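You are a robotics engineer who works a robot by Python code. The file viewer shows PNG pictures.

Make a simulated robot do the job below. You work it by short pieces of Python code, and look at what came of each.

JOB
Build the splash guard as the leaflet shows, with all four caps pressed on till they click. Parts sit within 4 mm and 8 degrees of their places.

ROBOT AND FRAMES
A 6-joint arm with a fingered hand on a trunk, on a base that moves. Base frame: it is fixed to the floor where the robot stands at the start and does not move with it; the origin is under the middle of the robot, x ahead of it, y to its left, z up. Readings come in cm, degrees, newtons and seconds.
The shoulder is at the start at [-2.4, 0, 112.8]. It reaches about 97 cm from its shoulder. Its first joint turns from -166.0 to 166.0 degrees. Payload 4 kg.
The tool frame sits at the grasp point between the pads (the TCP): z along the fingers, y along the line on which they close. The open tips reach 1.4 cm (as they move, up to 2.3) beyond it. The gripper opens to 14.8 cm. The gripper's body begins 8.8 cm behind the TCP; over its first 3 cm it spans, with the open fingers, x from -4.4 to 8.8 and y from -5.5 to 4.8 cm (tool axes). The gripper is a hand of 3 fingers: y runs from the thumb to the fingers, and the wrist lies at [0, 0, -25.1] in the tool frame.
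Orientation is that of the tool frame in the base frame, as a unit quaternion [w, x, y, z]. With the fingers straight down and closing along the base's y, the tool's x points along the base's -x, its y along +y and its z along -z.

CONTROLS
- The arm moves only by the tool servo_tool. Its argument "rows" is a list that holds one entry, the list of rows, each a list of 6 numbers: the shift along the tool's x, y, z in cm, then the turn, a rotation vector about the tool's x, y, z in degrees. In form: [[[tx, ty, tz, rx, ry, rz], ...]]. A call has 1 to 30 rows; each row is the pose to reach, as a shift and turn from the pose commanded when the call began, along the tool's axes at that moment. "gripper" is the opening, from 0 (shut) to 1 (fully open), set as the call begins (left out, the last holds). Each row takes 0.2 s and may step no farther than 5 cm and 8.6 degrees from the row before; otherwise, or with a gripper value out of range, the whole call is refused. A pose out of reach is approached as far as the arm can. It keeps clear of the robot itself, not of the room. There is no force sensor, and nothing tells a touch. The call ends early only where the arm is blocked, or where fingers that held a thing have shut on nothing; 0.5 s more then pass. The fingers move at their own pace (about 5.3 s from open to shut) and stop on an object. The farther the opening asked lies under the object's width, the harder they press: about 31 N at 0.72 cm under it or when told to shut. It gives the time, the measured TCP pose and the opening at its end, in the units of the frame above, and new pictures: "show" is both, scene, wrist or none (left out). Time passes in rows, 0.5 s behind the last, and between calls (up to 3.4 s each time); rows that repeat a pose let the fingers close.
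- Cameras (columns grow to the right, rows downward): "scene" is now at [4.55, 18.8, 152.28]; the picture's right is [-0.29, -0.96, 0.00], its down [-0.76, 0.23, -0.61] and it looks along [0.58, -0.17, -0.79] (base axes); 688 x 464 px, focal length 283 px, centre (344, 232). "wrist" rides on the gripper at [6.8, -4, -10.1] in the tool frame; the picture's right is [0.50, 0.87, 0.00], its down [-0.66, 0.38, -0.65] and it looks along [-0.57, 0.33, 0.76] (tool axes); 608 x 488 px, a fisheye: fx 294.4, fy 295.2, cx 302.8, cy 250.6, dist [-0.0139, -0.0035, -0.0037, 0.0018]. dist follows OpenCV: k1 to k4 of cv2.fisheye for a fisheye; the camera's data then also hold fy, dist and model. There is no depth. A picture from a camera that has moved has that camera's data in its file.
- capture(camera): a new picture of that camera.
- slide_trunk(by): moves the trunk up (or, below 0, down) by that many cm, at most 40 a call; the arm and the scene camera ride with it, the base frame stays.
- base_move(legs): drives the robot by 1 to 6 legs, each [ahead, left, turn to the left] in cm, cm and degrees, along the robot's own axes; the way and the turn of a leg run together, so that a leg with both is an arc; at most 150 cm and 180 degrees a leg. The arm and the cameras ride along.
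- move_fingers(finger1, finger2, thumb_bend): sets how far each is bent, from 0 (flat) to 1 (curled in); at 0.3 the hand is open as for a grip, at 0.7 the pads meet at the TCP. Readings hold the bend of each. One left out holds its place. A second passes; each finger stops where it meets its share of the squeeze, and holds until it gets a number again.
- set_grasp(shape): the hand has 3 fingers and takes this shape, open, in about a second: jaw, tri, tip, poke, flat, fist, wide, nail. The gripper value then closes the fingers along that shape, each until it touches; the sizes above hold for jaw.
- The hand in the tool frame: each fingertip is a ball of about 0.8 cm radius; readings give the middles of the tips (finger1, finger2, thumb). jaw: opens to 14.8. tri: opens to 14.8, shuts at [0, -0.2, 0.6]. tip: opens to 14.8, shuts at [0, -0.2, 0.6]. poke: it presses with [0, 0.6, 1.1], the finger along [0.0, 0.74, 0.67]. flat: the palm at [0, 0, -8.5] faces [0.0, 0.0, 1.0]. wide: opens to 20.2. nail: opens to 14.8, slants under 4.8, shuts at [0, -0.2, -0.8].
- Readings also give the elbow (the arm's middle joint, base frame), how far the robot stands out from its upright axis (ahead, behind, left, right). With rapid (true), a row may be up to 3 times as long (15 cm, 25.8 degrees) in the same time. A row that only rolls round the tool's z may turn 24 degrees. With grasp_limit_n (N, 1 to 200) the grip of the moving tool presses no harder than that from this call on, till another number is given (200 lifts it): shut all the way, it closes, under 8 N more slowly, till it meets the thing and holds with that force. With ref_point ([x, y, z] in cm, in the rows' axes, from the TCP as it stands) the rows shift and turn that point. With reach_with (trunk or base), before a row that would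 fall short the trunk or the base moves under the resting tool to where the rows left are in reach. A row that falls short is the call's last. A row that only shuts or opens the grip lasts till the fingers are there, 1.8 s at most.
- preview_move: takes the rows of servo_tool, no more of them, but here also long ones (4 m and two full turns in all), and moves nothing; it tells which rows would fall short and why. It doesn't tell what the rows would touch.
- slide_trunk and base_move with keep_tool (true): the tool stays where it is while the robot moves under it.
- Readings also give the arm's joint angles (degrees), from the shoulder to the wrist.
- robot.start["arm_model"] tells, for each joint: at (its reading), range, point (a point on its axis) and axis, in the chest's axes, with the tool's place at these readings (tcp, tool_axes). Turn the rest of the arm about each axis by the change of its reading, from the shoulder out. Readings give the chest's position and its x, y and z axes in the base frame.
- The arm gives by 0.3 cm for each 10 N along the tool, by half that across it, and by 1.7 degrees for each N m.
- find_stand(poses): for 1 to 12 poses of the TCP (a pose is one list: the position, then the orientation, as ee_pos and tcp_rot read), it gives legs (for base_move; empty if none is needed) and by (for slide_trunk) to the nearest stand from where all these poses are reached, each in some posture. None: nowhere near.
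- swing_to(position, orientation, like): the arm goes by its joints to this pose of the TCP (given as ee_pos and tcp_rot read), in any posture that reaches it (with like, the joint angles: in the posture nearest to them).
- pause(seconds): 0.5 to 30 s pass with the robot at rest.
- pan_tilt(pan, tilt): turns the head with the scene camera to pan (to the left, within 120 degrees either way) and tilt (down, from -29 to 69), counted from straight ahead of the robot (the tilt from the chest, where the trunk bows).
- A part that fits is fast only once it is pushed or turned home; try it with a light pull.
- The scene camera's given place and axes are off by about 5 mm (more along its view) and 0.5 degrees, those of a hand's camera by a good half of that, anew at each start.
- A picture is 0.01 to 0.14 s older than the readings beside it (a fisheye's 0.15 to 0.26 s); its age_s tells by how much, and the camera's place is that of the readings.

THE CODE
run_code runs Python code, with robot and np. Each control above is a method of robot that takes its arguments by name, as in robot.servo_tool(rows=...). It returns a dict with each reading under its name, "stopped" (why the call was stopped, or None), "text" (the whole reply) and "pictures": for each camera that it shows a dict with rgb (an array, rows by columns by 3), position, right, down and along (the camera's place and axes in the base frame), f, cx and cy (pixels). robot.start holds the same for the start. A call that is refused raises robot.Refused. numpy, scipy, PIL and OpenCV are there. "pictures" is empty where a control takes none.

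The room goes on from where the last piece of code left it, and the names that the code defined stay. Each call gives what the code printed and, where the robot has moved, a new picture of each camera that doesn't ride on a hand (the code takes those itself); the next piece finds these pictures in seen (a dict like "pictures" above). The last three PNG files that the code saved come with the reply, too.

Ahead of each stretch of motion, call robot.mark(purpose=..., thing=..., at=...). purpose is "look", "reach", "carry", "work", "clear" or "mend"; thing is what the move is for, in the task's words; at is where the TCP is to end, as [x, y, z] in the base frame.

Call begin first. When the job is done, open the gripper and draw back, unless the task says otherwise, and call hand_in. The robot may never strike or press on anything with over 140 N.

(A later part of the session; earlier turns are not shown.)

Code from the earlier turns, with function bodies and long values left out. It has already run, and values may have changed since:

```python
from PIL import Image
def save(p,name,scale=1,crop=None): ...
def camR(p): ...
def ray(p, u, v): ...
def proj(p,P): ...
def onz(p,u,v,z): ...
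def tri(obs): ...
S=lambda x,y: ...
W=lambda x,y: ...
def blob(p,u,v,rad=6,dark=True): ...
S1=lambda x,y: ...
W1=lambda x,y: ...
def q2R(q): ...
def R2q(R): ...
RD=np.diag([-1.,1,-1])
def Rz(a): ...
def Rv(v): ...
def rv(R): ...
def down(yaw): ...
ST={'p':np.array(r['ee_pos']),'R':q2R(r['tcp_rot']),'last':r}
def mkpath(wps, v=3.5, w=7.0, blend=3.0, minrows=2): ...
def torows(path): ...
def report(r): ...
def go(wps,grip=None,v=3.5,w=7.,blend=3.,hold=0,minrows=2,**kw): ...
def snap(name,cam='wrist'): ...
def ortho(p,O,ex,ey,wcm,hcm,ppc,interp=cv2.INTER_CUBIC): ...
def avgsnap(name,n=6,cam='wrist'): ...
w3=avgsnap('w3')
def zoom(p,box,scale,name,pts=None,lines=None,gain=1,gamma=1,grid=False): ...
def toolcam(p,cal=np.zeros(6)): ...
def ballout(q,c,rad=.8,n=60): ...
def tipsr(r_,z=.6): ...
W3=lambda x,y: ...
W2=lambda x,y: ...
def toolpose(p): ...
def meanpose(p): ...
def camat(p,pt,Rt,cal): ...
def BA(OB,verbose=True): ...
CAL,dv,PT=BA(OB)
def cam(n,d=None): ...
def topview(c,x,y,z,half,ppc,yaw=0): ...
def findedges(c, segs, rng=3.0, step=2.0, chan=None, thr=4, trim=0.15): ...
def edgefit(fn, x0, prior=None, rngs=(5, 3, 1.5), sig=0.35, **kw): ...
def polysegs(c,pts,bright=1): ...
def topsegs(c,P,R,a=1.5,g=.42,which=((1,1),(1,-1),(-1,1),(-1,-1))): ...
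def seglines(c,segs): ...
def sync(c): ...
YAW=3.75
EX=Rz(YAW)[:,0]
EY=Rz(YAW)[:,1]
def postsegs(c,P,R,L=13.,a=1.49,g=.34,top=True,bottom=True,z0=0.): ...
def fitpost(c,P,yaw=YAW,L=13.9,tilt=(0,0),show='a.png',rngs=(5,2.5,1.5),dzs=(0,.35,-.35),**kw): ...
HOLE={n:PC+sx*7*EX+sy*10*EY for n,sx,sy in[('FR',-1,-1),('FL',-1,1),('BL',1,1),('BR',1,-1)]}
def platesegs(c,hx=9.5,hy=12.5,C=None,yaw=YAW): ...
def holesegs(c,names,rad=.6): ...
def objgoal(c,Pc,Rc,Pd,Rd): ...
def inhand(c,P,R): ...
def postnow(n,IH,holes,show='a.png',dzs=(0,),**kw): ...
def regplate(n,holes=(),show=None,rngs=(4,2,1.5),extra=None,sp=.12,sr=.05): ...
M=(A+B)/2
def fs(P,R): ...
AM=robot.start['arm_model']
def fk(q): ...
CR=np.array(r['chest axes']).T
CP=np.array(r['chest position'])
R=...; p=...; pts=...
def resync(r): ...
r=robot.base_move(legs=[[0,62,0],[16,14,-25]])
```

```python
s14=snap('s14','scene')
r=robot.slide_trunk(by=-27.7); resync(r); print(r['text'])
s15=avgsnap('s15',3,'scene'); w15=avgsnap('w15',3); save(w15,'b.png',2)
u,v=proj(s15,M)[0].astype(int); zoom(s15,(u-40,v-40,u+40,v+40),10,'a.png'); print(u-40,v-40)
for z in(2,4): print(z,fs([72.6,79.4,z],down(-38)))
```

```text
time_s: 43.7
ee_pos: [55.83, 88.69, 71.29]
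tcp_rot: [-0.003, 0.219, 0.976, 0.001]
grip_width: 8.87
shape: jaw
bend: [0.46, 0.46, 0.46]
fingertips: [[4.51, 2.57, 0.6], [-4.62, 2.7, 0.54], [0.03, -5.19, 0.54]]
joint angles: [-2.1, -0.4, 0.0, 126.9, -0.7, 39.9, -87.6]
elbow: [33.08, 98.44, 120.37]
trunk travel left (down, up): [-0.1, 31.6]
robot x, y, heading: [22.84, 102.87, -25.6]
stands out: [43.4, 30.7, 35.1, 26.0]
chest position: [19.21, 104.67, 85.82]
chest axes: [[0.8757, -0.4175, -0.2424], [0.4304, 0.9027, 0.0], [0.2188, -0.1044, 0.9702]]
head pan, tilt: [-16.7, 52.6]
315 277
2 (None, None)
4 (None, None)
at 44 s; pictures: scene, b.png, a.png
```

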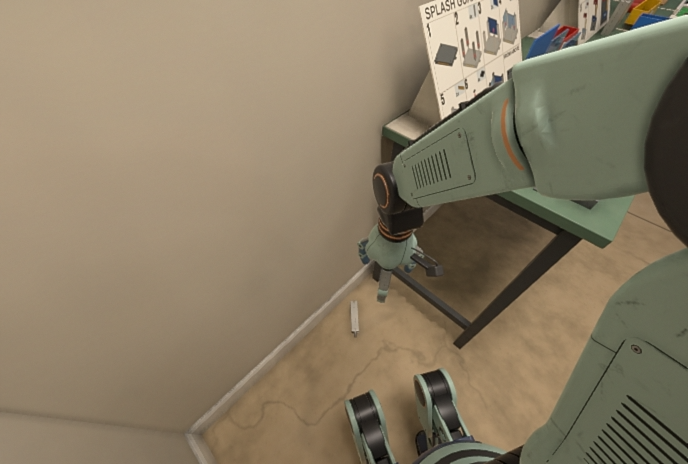

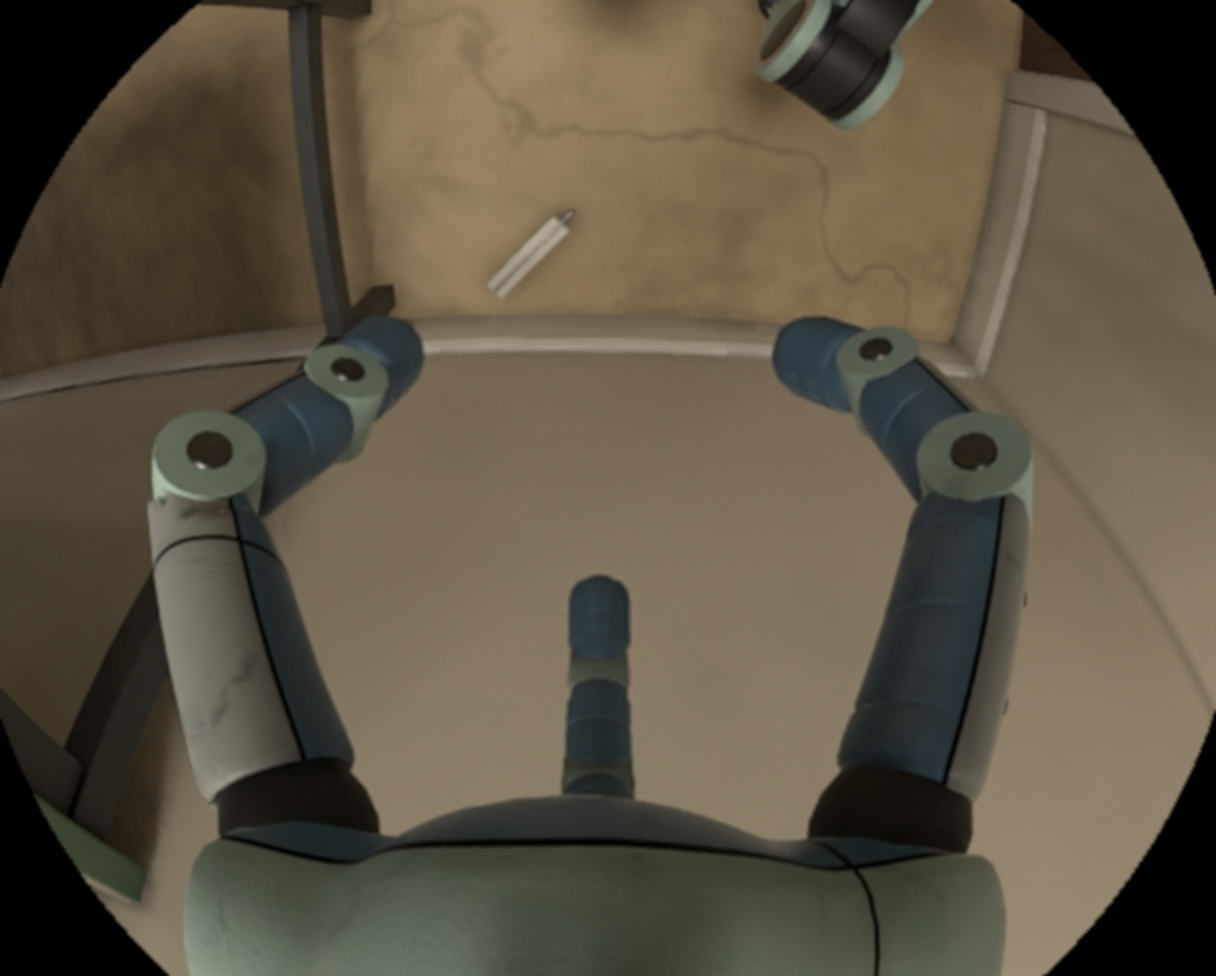

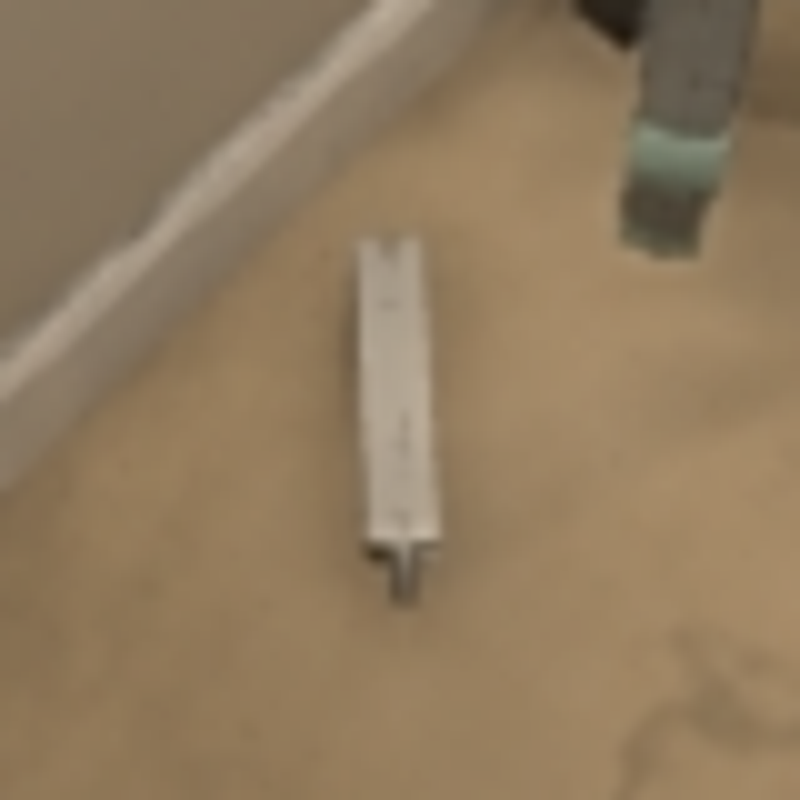

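```python
def prev(wps):
    return robot.preview_move(rows=[torows([(np.array(p,float),R) for p,R in wps])])
RB=np.array(r['robot x, y, heading'])
def relp(rad,az,z): a=np.radians(az+RB[2]); return np.array([RB[0]+rad*np.cos(a),RB[1]+rad*np.sin(a),z])
for az in(0,-35,-60):
  for rad in(30,36,42):
    R=down(RB[2]+az)
    a=prev([(relp(44,az,60),R),(relp(44,az,25),R),(relp(rad,az,10),R),(relp(rad,az,2),R)]); print(az,rad,a['text'],'\n')
CR=np.array(r['chest axes']).T;CP=np.array(r['chest position'])
for q3 in(2,12,20,25,30,40):
    p,R,pts=fk([0,118,0,q3,0,40,0]); print(q3,((CP+pts@CR.T-[RB[0],RB[1],0])@Rz(RB[2]))[[1,3,5]].ravel())
```

```text
0 30 would fall short: row 3, 4 (row 3: the arm would meet the robot's body; short by 1.0 cm and 0.0 degrees; no clear posture reaches the last pose from here; it does with the base 0.0 cm ahead and -10.0 to the left; with reach_with the robot looks for a place from which the rows are in reach)
fingertips at the last pose, as now bent (base frame): [[47.2, 94.1, 1.3], [55.5, 90.2, 1.4], [47.9, 85.1, 1.4]] 

0 36 every row is in reach
fingertips at the last pose, as now bent (base frame): [[52.6, 91.5, 1.3], [60.9, 87.6, 1.4], [53.3, 82.5, 1.4]] 

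0 42 every row is in reach
fingertips at the last pose, as now bent (base frame): [[58.1, 88.9, 1.4], [66.3, 85.1, 1.4], [58.7, 79.9, 1.4]] 

-35 30 would fall short: row 3, 4 (row 3: joint 6 at its end (1 is at the shoulder); short by 13.4 cm and 1.0 degrees; no clear posture reaches the last pose from here; with reach_with the robot looks for a place from which the rows are in reach)
fingertips at the last pose, as now bent (base frame): [[37.9, 81.8, 1.3], [42.5, 73.9, 1.4], [33.3, 74.0, 1.3]] 

-35 36 every row is in reach
fingertips at the last pose, as now bent (base frame): [[40.9, 76.6, 1.3], [45.4, 68.7, 1.4], [36.3, 68.8, 1.3]] 

-35 42 would fall short: row 4 (row 4: joint 2 at its end (1 is at the shoulder); short by 0.6 cm and 0.0 degrees; no clear posture reaches the last pose from here; with reach_with the robot looks for a place from which the rows are in reach)
fingertips at the last pose, as now bent (base frame): [[43.8, 71.3, 1.4], [48.4, 63.5, 1.4], [39.2, 63.6, 1.4]] 

-60 30 would fall short: row 3, 4 (row 3: joint 6 at its end (1 is at the shoulder); short by 13.5 cm and 1.0 degrees; no clear posture reaches the last pose from here; it does with the base -14.1 cm ahead and -14.1 to the left; with reach_with the robot looks for a place from which the rows are in reach)
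fingertips at the last pose, as now bent (base frame): [[27.7, 77.5, 1.3], [28.5, 68.4, 1.3], [20.2, 72.4, 1.3]] 

-60 36 would fall short: row 3 (row 3: joint 6 at its end (1 is at the shoulder); short by 2.1 cm and 1.0 degrees; another posture of the arm reaches the last pose; with reach_with the robot looks for a place from which the rows are in reach)
fingertips at the last pose, as now bent (base frame): [[28.1, 71.5, 1.3], [28.9, 62.5, 1.3], [20.7, 66.4, 1.3]] 

-60 42 would fall short: row 4 (row 4: joint 2 at its end (1 is at the shoulder); short by 1.2 cm and 0.0 degrees; no clear posture reaches the last pose from here; with reach_with the robot looks for a place from which the rows are in reach)
fingertips at the last pose, as now bent (base frame): [[28.6, 65.5, 1.3], [29.4, 56.5, 1.3], [21.2, 60.4, 1.3]] 

2 [-1.14  0.06 85.09 24.13  0.11 57.2  51.62  0.16 35.91]
12 [-1.14  0.06 85.09 24.13  0.11 57.2  47.5   0.15 31.46]
20 [-1.14  0.06 85.09 24.13  0.11 57.2  43.69  0.14 28.46]
25 [-1.14  0.06 85.09 24.13  0.11 57.2  41.11  0.14 26.86]
30 [-1.14  0.06 85.09 24.13  0.11 57.2  38.41  0.13 25.5 ]
40 [-1.14  0.06 85.09 24.13  0.11 57.2  32.68  0.12 23.5 ]
at 44 s; pictures: scene
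```

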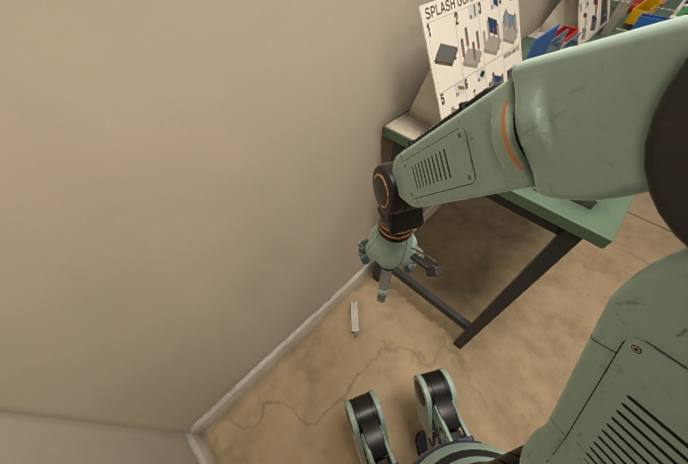

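```python
c15=cam('w15')
A=onz(c15,494/2,291/2,3);B=onz(c15,562/2,223/2,3);print(A,B,np.linalg.norm(A-B),np.degrees(np.arctan2(*(A-B)[[1,0]])))
print(onz(s15,315+38.9,277+23.9,3),onz(s15,315+40.5,277+54.2,3))
for uv in[(500,317),(700,319),(200,337)]: print(onz(c15,uv[0]/2,uv[1]/2,0))
for z in(6,8,10): print(onz(c15,250,350/2,z),onz(c15,250,340/2,z))
zoom(c15,(220,90,320,190),9,'a.png')
# knuckle radius
for n,uv,azf in[('w3',(473,226),30),('w5',(437.5,228.5),30),('w2',(488,226),30),('w1',(490.5,226),30),('w3',(418.5,180),30),('w5',(377,191),30)]:
    o,d=ray(toolcam(w3,CAL),*uv); nn=np.array([np.sin(np.radians(azf)),-np.cos(np.radians(azf)),0]); P=o+d*(1.1-o@nn)/(d@nn); print(n,P@[np.cos(np.radians(azf)),np.sin(np.radians(azf)),0],P[2])
for n,uv in[('w3',(119,225)),('w5',(169.5,232)),('w3',(193,192)),('w5',(247,214.5))]:
    o,d=ray(toolcam(w3,CAL),*uv); P=o+d*(1.1-o[0])/d[0]; print('thumb',n,P)
```

```text
[77.08 75.24  3.  ] [66.67 84.27  3.  ] 13.780052606614463 -40.93505252919245
[76.28 76.7   3.  ] [65.87 85.61  3.  ]
[82.35 75.66  0.  ]
[ 80.23 105.38   0.  ]
[85.15 20.38  0.  ]
[84.96 76.58  6.  ] [83.38 76.59  6.  ]
[83.98 76.89  8.  ] [82.44 76.89  8.  ]
[83.01 77.2  10.  ] [81.51 77.2  10.  ]
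w3 6.019082657552824 -4.625837765600584
w5 5.103298522601607 -4.160405911530235
w2 6.38193494309417 -4.852623719361008
w1 6.442176669846341 -4.890064173166406
w3 5.414296045582438 -1.552491848068387
w5 3.9013242582603387 -1.1153557342250817
thumb w3 [ 1.1  -6.12 -4.67]
thumb w5 [ 1.1  -4.74 -4.12]
thumb w3 [ 1.1  -4.73 -1.87]
thumb w5 [ 1.1  -2.68 -1.78]
at 44 s; pictures: a.png
```

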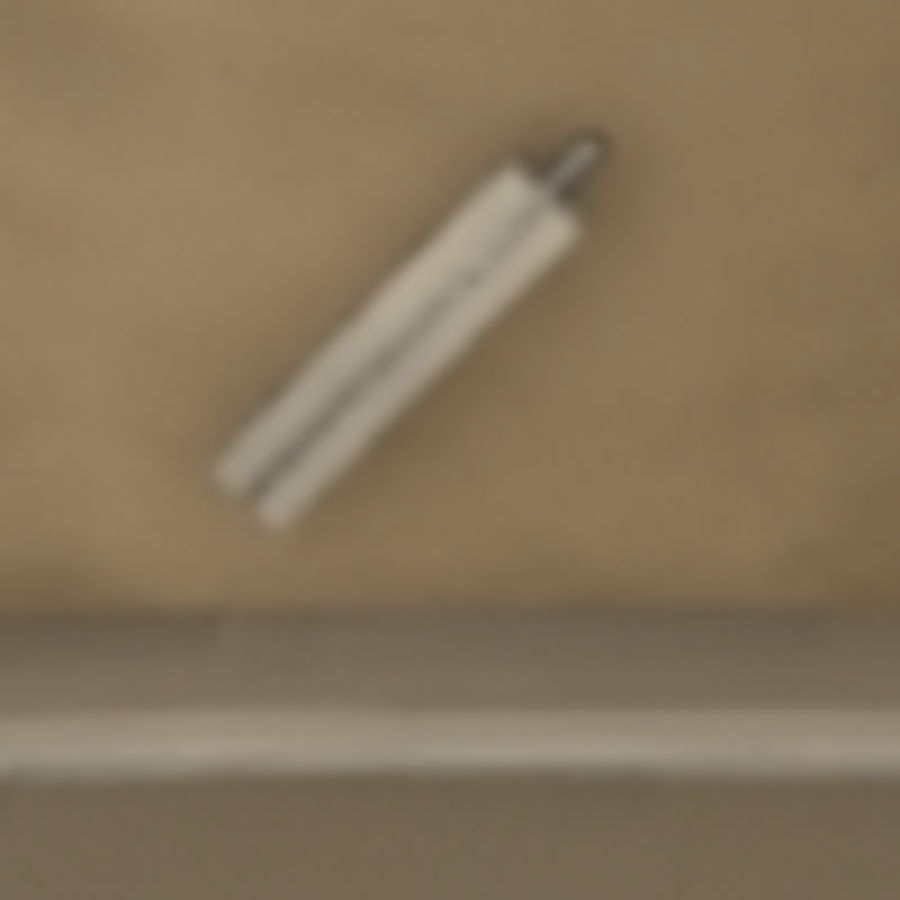

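```python
r=go([(relp(39,0,45),down(-33)),(relp(37.5,0.5,13),down(-41))],grip=.52,v=4)
print(r['joint angles'],r['stands out'],r['elbow'],r['trunk travel left (down, up)'])
if not r['stopped']:
    r=robot.base_move(legs=[[17,0.4,0]]); resync(r); print(r['text'])
w16=avgsnap('w16',3); save(w16,'b.png',2)
```

```text
t 47.3 ee [57.04, 86.86, 13.03] err [ 0.24 -0.1   0.03] roterr [0.   0.   0.14] grip 7.63 tips [[3.94, 2.3, 0.5], [-3.97, 2.23, 0.52], [0.05, -4.52, 0.61]] stopped None
[0.0, 89.5, 0.0, 77.0, -2.9, -0.6, -71.7] [45.5, 30.7, 35.1, 26.0] [53.83, 88.27, 72.75] [-0.1, 31.6]
time_s: 48.9
ee_pos: [72.32, 79.88, 13.04]
tcp_rot: [0.002, 0.35, 0.937, 0.0]
grip_width: 7.63
shape: jaw
bend: [0.5, 0.5, 0.49]
fingertips: [[3.94, 2.3, 0.5], [-3.97, 2.23, 0.52], [0.05, -4.52, 0.61]]
joint angles: [0.0, 89.5, 0.0, 77.1, -2.7, -0.7, -72.0]
elbow: [69.17, 81.23, 72.4]
trunk travel left (down, up): [-0.2, 31.5]
robot x, y, heading: [38.39, 96.1, -25.6]
stands out: [45.5, 30.7, 35.1, 26.0]
chest position: [34.6, 97.87, 85.79]
chest axes: [[0.8747, -0.4196, -0.2425], [0.4325, 0.9016, 0.0], [0.2187, -0.1049, 0.9701]]
head pan, tilt: [-16.7, 52.6]
at 49 s; pictures: scene, b.png
```

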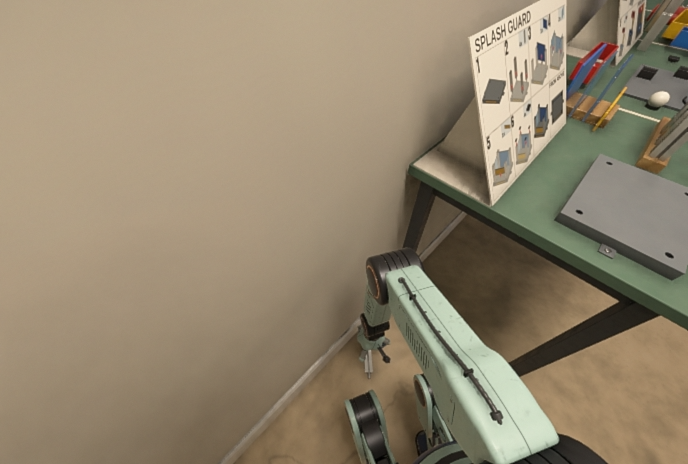

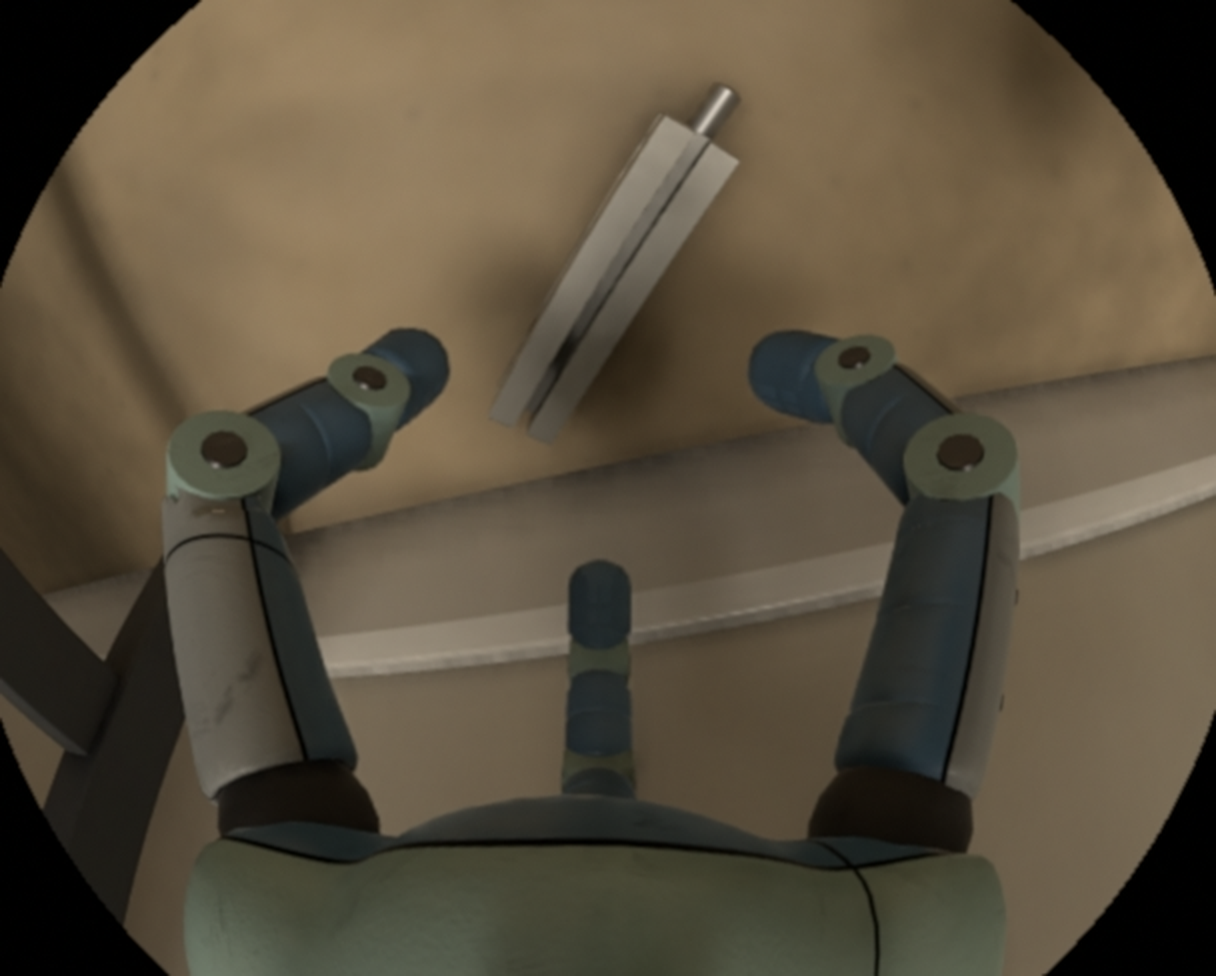

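```python
c16=cam('w16')
A=onz(c16,519/2,430/2,3);B=onz(c16,701/2,137/2,3);print(A,B,np.linalg.norm(A-B),np.degrees(np.arctan2(*(A-B)[[1,0]])))
def lyR(az): return Rz(az)@Rv([0,90,0])
fn=lambda x:[(c16,postsegs(c16,x[:3],lyR(x[3]),14,1.5,.3,top=False)+[(x[:3]+lyR(x[3])@[-1.5,s*.3,0],x[:3]+lyR(x[3])@[-1.5,s*1.5,0],0) for s in(1,-1)])]
x,sd,rms,E=edgefit(fn,[A[0],A[1],1.5,-41],rngs=(3,2,1.5),thr=2,trim=.08);print(x,sd,rms)
LY=x; ax=lyR(x[3])[:,2]; bot=x[:3]-14*ax
im=topview(c16,*(bot-1*ax),3,100,x[3]); 
im2=zoom(c16,(230,30,390,230),3,None,lines=seglines(c16,fn(x)[0][1]))
Image.fromarray(np.hstack([im,np.array(im2)])).save('a.png')
print(onz(c16,300,234,0))
```

```text
[77.18 75.44  3.  ] [66.82 84.27  3.  ] 13.609478302572231 -40.417516769956706
[ 77.76  75.19   0.78 -40.66] [0.02 0.01 0.03 0.04] 0.3495088406348621
[82.03 77.9   0.  ]
at 49 s; pictures: a.png
```

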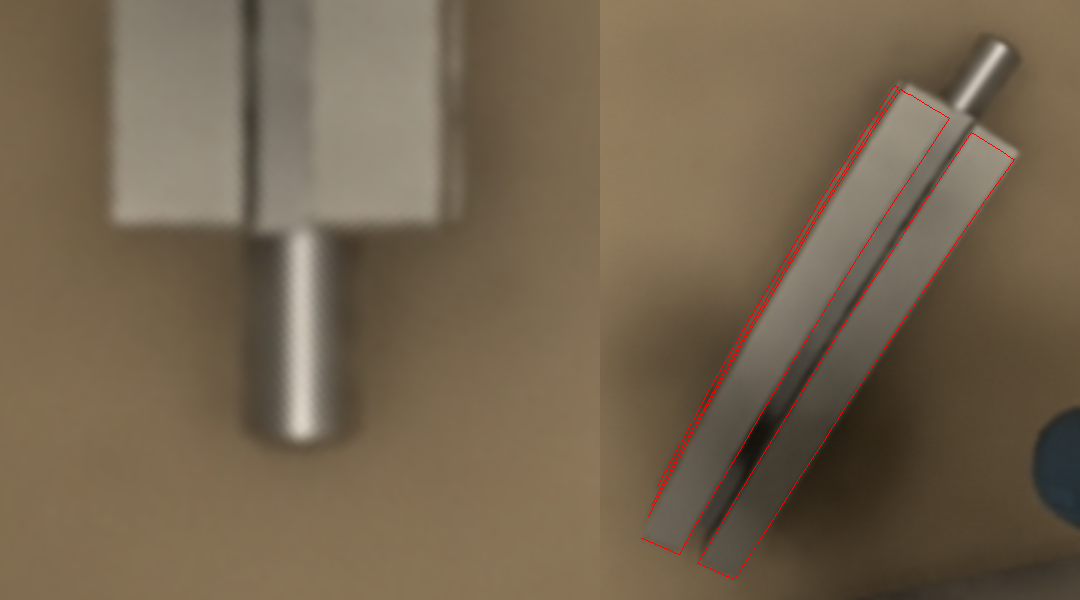

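```python
A=onz(c16,519/2,430/2,2.5);B=onz(c16,701/2,137/2,2.5); ax=(A-B)/np.linalg.norm(A-B); Rg=down(-40.55)
G=B+8.5*ax+0.7*Rg[:,1]; G[2]=2.8; print(G, prev([(G,Rg),(G-[0,0,1.4],Rg)])['text'])
r=go([(G+[0,0,4],Rg),(G,None)],v=2); print(r['joint angles'])
w17=avgsnap('w17',3); c17=cam('w17')
def lyfit(c,P,az):
    fn=lambda x:[(c,postsegs(c,x[:3],lyR(x[3]),14,1.5,.3,top=False)+[(x[:3]+lyR(x[3])@[-1.5,s*.3,0],x[:3]+lyR(x[3])@[-1.5,s*1.5,0],0) for s in(1,-1)])]
    x,sd,rms,E=edgefit(fn,[*P,az],rngs=(6,4,2,1.5),thr=2,trim=.08);print(x,sd,rms)
    zoom(c,(100,20,500,400),2.5,'a.png',lines=seglines(c,fn(x)[0][1])); return x
x=lyfit(c17,A-[0,0,1.5],-40.55); print(c17['tp'],c17['tR'].T@(x[:3]-c17['tp']))
```

```text
[73.8  79.36  2.8 ] every row is in reach
fingertips at the last pose, as now bent (base frame): [[72.2, 83.7, 0.9], [78.3, 78.5, 0.8], [70.8, 75.8, 0.8]]
t 50.6 ee [73.91, 79.26, 2.74] err [ 0.11 -0.1  -0.06] roterr [-0.07  0.15  0.16] grip 7.63 tips [[3.94, 2.3, 0.5], [-3.97, 2.23, 0.52], [0.05, -4.52, 0.61]] stopped None
[-0.2, 111.1, 0.0, 40.6, -0.6, 14.4, -74.4]
[ 77.6   75.37   0.88 -40.41] [0.   0.   0.01 0.02] 0.2800574386435478
[73.91 79.32  2.82] [-5.38 -0.62  1.93]
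at 51 s; pictures: scene, a.png
```

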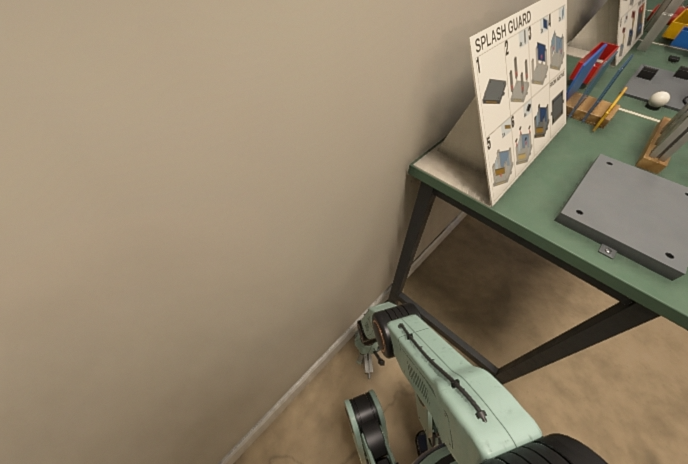

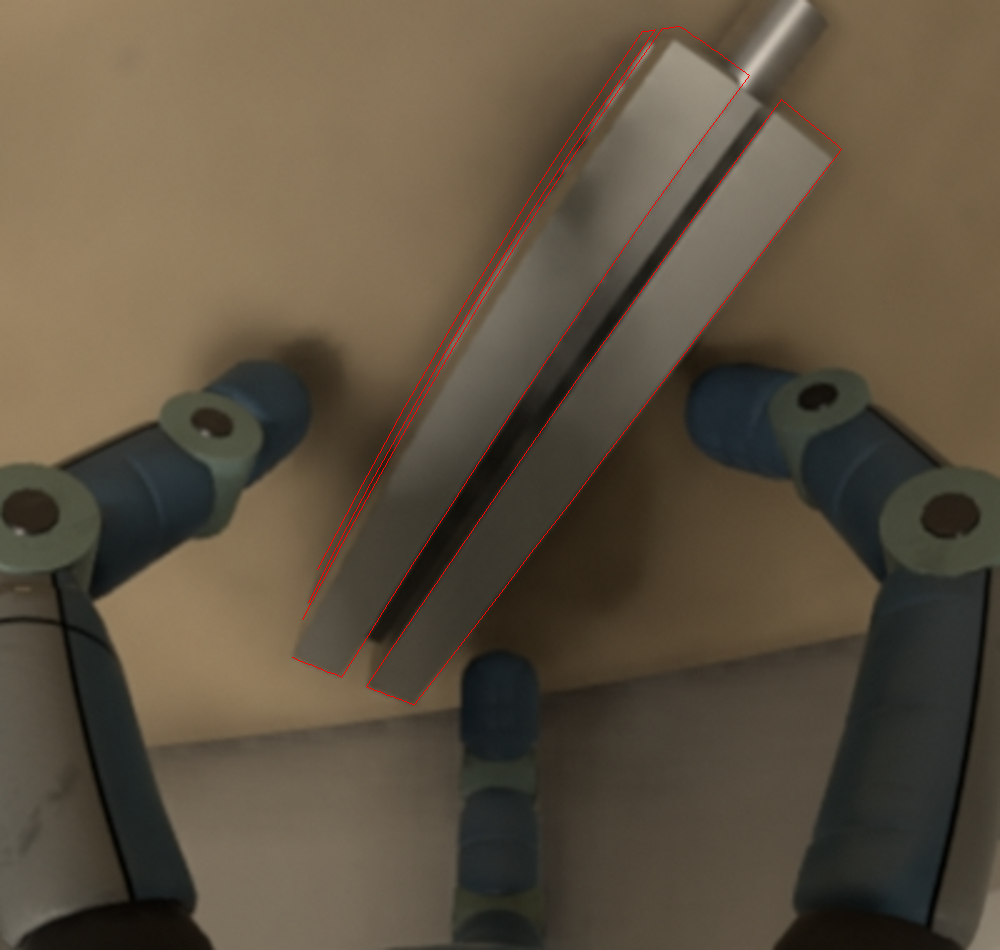

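```python
r=go([(ST['p']+[0,0,-1.45],None)],v=.7,grip=.45)
r=go([(ST['p'],None)],grip=0.,hold=5); print(r['bend'])
w18=avgsnap('w18',3); c18=cam('w18'); x=lyfit(c18,x[:3],x[3]); print(c18['tR'].T@(x[:3]-c18['tp']))
```

```text
t 51.5 ee [73.82, 79.22, 1.57] err [ 0.02 -0.14  0.22] roterr [-0.07  0.15  0.16] grip 6.46 tips [[3.57, 2.01, 0.67], [-3.33, 1.93, 0.58], [0.01, -4.13, 0.66]] stopped None
t 54.8 ee [73.82, 79.24, 1.45] err [ 0.02 -0.12  0.1 ] roterr [-0.22  0.08  0.16] grip 3.55 tips [[0.94, 1.23, -0.06], [-0.3, 1.15, -0.01], [-0.01, -2.68, 0.56]] stopped None
[0.69, 0.71, 0.59]
[ 77.67  75.56   1.33 -37.29] [0.   0.   0.01 0.01] 0.25878268599149307
[-5.32 -0.38  0.13]
at 55 s; pictures: scene, a.png
```

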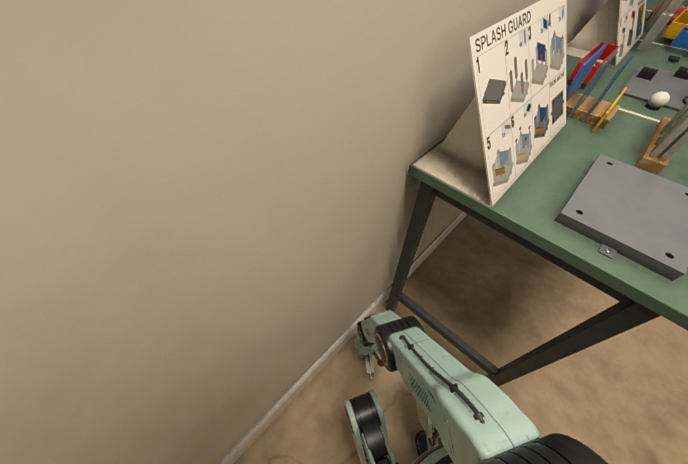

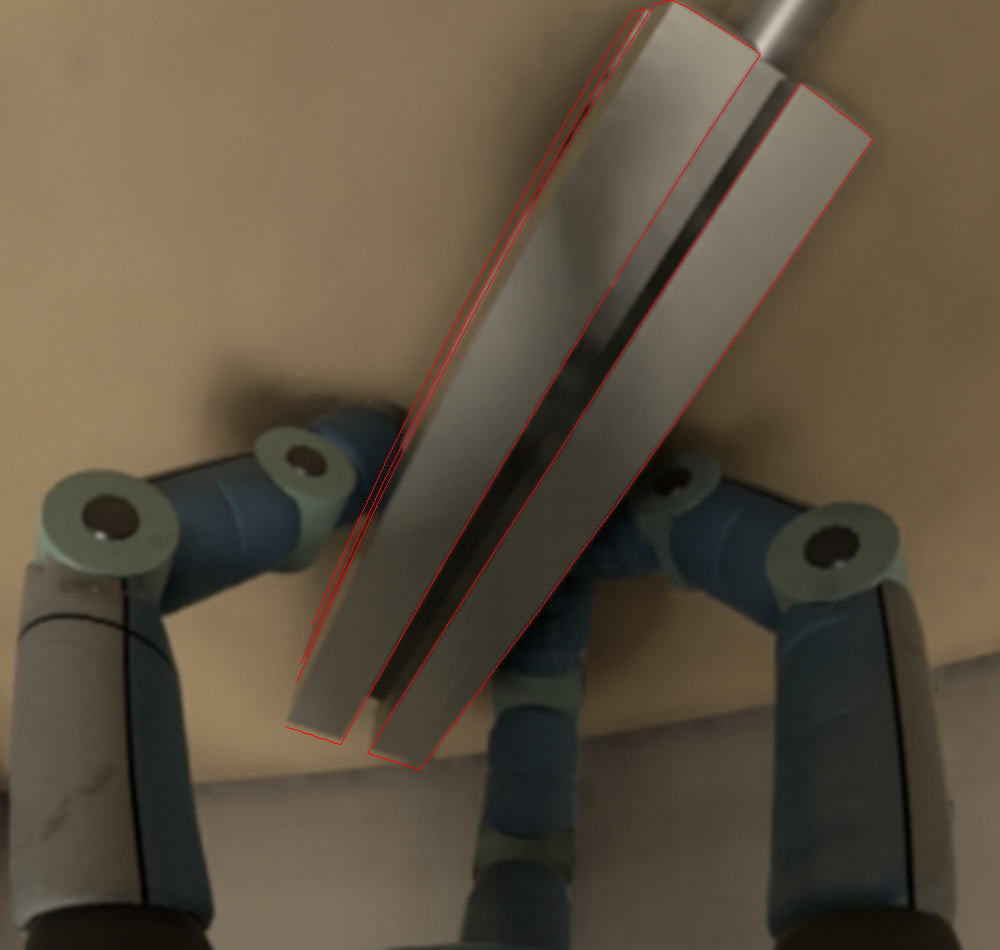

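```python
robot.mark(purpose='mend',thing='carry the fallen post back to the back left hole',at=[52.4,51.4,93])
def fitpost2(c,P,R,show='a.png',rngs=(6,3,2,1.5),top=False,extra=None):
    def pose(x): return np.array(P)+x[:3]+R[:,2]*(-7)+Rv(x[3:6])@R[:,2]*7,Rv(x[3:6])@R
    def fn(x):
        P_,R_=pose(x); S_=postsegs(c,P_,R_,14,1.5,.3,top=top); 
        cl=R.T@(c['position']-P); n=np.array([np.sign(cl[0]),0]) if abs(cl[0])>abs(cl[1]) else np.array([0,np.sign(cl[1])]); t=np.array([-n[1],n[0]])
        if not top:
            S_=[]
            T=lambda u,z:P_+R_@[*(n*1.5+t*u),z]
            for s in(1,-1): S_+=[(T(s*.3,0),T(s*1.5,0),0),(T(s*.3,-14),T(s*1.5,-14),0),(T(s*.3,0),T(s*.3,-14),0),(T(s*1.5,0),T(s*1.5,-14),0)]
        return [(c,S_)]
    x,sd,rms,E=edgefit(fn,np.zeros(6),prior=lambda x:x/[2,2,2,5,5,5],rngs=rngs,thr=2,trim=.06)
    P_,R_=pose(x); print('fit',x,sd,'rms %.2f'%rms,'top in tool',c['tR'].T@(P_-c['tp']),'axes in tool',(c['tR'].T@R_).T.ravel())
    if show: zoom(c,(100,0,520,400),2.4,show,lines=seglines(c,fn(x)[0][1]))
    return P_,R_
Pp,Rp=fitpost2(c18,x[:3],lyR(x[3])); IH=inhand(c18,Pp,Rp)
r=go([(ST['p']+[0,0,3],None),(ST['p']+[-1,.5,8],None)],v=1)
avgsnap('w19',3); c19=cam('w19'); Pp,Rp=fitpost2(c19,c19['tp']+c19['tR']@IH[0],c19['tR']@IH[1]); IH=inhand(c19,Pp,Rp)
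```

```text
fit [ 0.03  0.08 -0.12  1.14 -1.25 -0.13] [0.   0.01 0.01 0.14 0.18 0.03] rms 0.24 top in tool [-5.29 -0.32  0.22] axes in tool [-0.    0.03  1.    0.05  1.   -0.03 -1.    0.05 -0.01]
t 57.5 ee [73.02, 79.88, 9.21] err [ 0.22  0.02 -0.14] roterr [0.04 0.11 0.16] grip 3.51 tips [[1.01, 1.05, 0.12], [-0.3, 1.15, -0.01], [-0.01, -2.68, 0.56]] stopped None
fit [-0.13 -0.05 -0.12 -2.29 -1.42  1.82] [0.   0.01 0.01 0.15 0.2  0.03] rms 0.28 top in tool [-5.2  -0.22  0.04] axes in tool [-0.05  0.02  1.    0.09  1.   -0.02 -1.    0.08 -0.05]
at 58 s; pictures: scene, a.png
```

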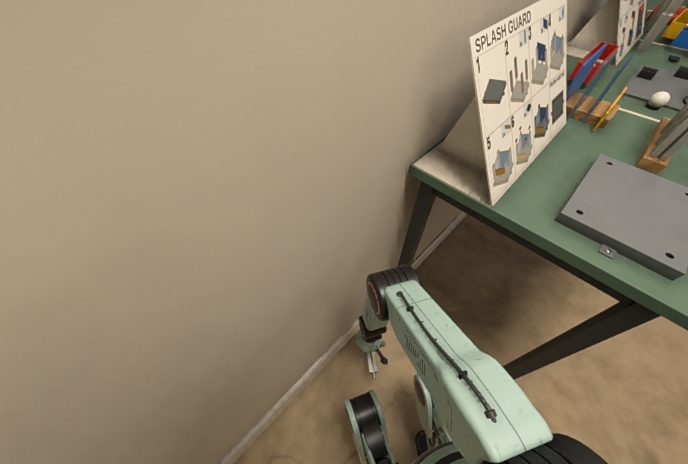

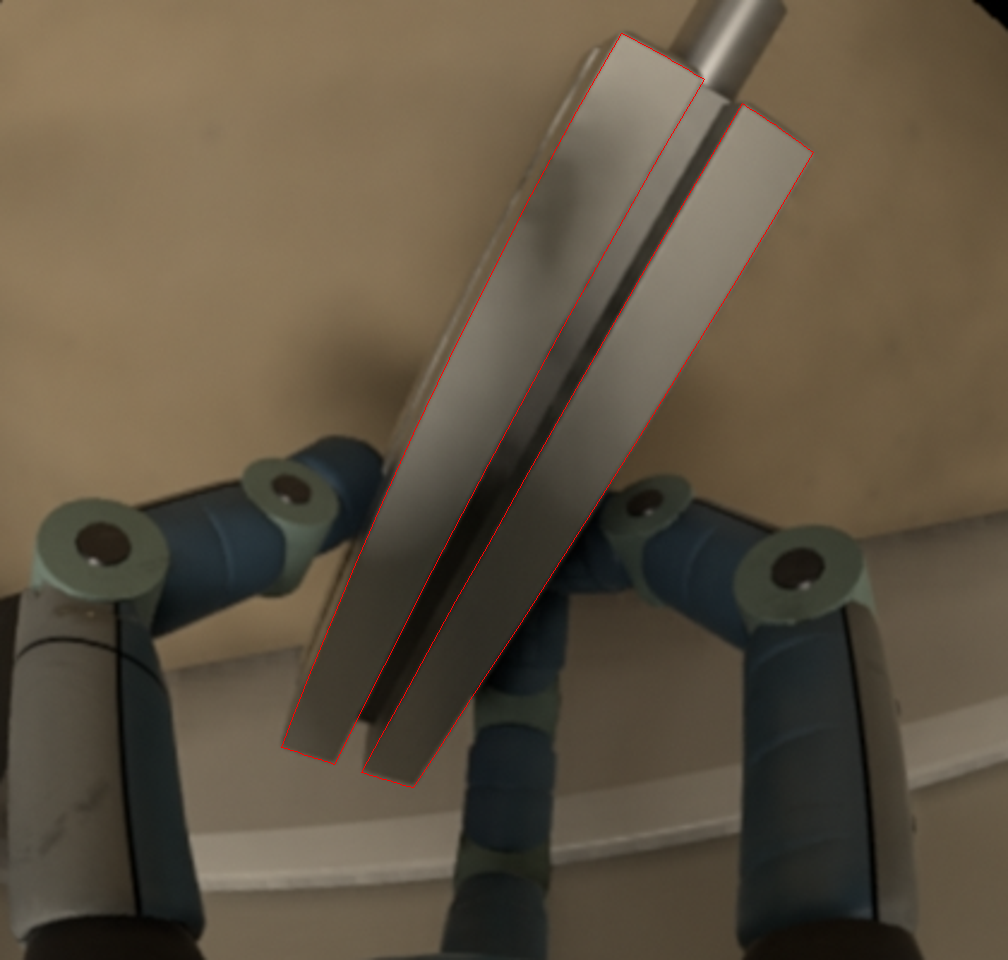

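```python
robot.mark(purpose='mend',thing='carry the fallen post back, to the front left hole',at=[38.6,50.8,93])
r=robot.base_move(legs=[[-30,-4,-18]]); resync(r); print(r['text'])
RB=np.array(r['robot x, y, heading'])
avgsnap('w20',2); c20=cam('w20'); Pp,Rp=fitpost2(c20,c20['tp']+c20['tR']@IH[0],c20['tR']@IH[1],show=None); IH=inhand(c20,Pp,Rp)
def horiz(az,pitch=90): return Rz(az)@Rv([0,-pitch,0])@RD
def bywrist(w,R): return (w+25.1*R[:,2],R)
Rpd=Rz(YAW-90); Rt=Rpd@IH[1].T
pinT=IH[0]-16*IH[1][:,2]; print(pinT)
Thov=HOLE['FL']+[0,0,.9]-Rt@pinT+3*EY+1.5*EX
hd=RB[2]
WP=[bywrist(relp(38,0,46),horiz(hd,40)),bywrist(relp(36,3,65),horiz(hd+10,85)),bywrist(relp(36,3,101),horiz(hd,90)),(Thov+4*EY+[0,0,4],Rt),(Thov,Rt)]
for p,R in WP: print(p)
print(prev(WP)['text'])
```

```text
time_s: 59.7
ee_pos: [39.25, 83.67, 9.29]
tcp_rot: [-0.002, 0.488, 0.873, 0.0]
grip_width: 3.47
shape: jaw
bend: [0.68, 0.72, 0.59]
fingertips: [[1.13, 1.11, 0.09], [-0.27, 1.22, -0.09], [-0.01, -2.68, 0.56]]
joint angles: [-0.3, 96.1, 0.0, 66.8, -0.1, 3.2, -74.8]
elbow: [35.15, 87.49, 68.74]
trunk travel left (down, up): [-0.2, 31.5]
robot x, y, heading: [11.28, 109.76, -43.8]
stands out: [43.9, 30.7, 35.1, 26.0]
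chest position: [8.49, 112.52, 85.91]
chest axes: [[0.7019, -0.6697, -0.2426], [0.6903, 0.7235, 0.0], [0.1755, -0.1674, 0.9701]]
head pan, tilt: [-16.7, 52.6]
fit [-0.02 -0.01  0.   -0.1   0.93  0.42] [0.   0.01 0.01 0.1  0.21 0.02] rms 0.25 top in tool [-5.2  -0.18  0.09] axes in tool [-0.04  0.    1.    0.09  1.   -0.   -0.99  0.09 -0.04]
[10.72 -1.66  0.75]
[50.35 72.29 26.77]
[59.31 72.33 62.81]
[ 56.65  68.86 101.  ]
[39.65 57.85 99.73]
[39.92 53.86 95.73]
every row is in reach
fingertips at the last pose, as now bent (base frame): [[41.0, 53.7, 94.7], [41.0, 53.7, 96.0], [37.2, 53.0, 95.5]]
at 60 s; pictures: scene
```

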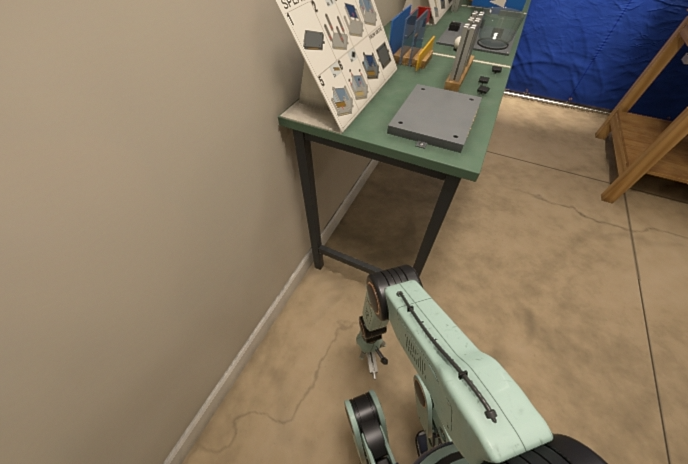

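```python
s20=avgsnap('s20',5,'scene'); zoom(s20,(370,0,540,160),6,'c.png')
WP=[bywrist(relp(38,0,46),horiz(hd,40)),bywrist(relp(36,3,65),horiz(hd+10,85)),bywrist(relp(36,3,102),horiz(hd+6,90)),(Thov+4*EY+[0,0,4.5],Rt),(Thov+[0,0,.6],Rt)]
r=go(WP,v=4,w=5,blend=8); print(r['joint angles'])
w21=avgsnap('w21',3); c21=cam('w21'); Pp,Rp=fitpost2(c21,c21['tp']+c21['tR']@IH[0],c21['tR']@IH[1],show=None); IH=inhand(c21,Pp,Rp)
zoom(c21,(0,0,608,488),2,'a.png',lines=seglines(c21,holesegs(c21,HOLE,.57))+[proj(c21,np.linspace(s[0],s[1],60)) for s in platesegs(c21)])
```

```text
t 61.1 ee [40.04, 82.79, 10.26] err [-15.98  13.56 -91.15] roterr [ 68.09  56.52 -10.3 ] grip 3.47 tips [[1.13, 1.11, 0.09], [-0.27, 1.22, -0.09], [-0.01, -2.68, 0.56]] stopped None
t 64.3 ee [18.54, 75.18, 11.04] err [-21.38  21.32 -85.29] roterr [ 67.83  56.25 -10.38] grip 3.47 tips [[1.13, 1.11, 0.09], [-0.27, 1.22, -0.09], [-0.01, -2.68, 0.56]] stopped None
[4.6, 104.2, 0.0, 62.3, -80.1, 41.3, 6.1]
fit [-0.1   0.1  -0.47  3.48 -5.98  0.33] [0.   0.   0.01 0.21 0.3  0.06] rms 0.22 top in tool [-5.03  0.07  0.42] axes in tool [-0.04  0.13  0.99  0.09  0.99 -0.12 -0.99  0.09 -0.05]
at 64 s; pictures: scene, c.png, a.png
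```

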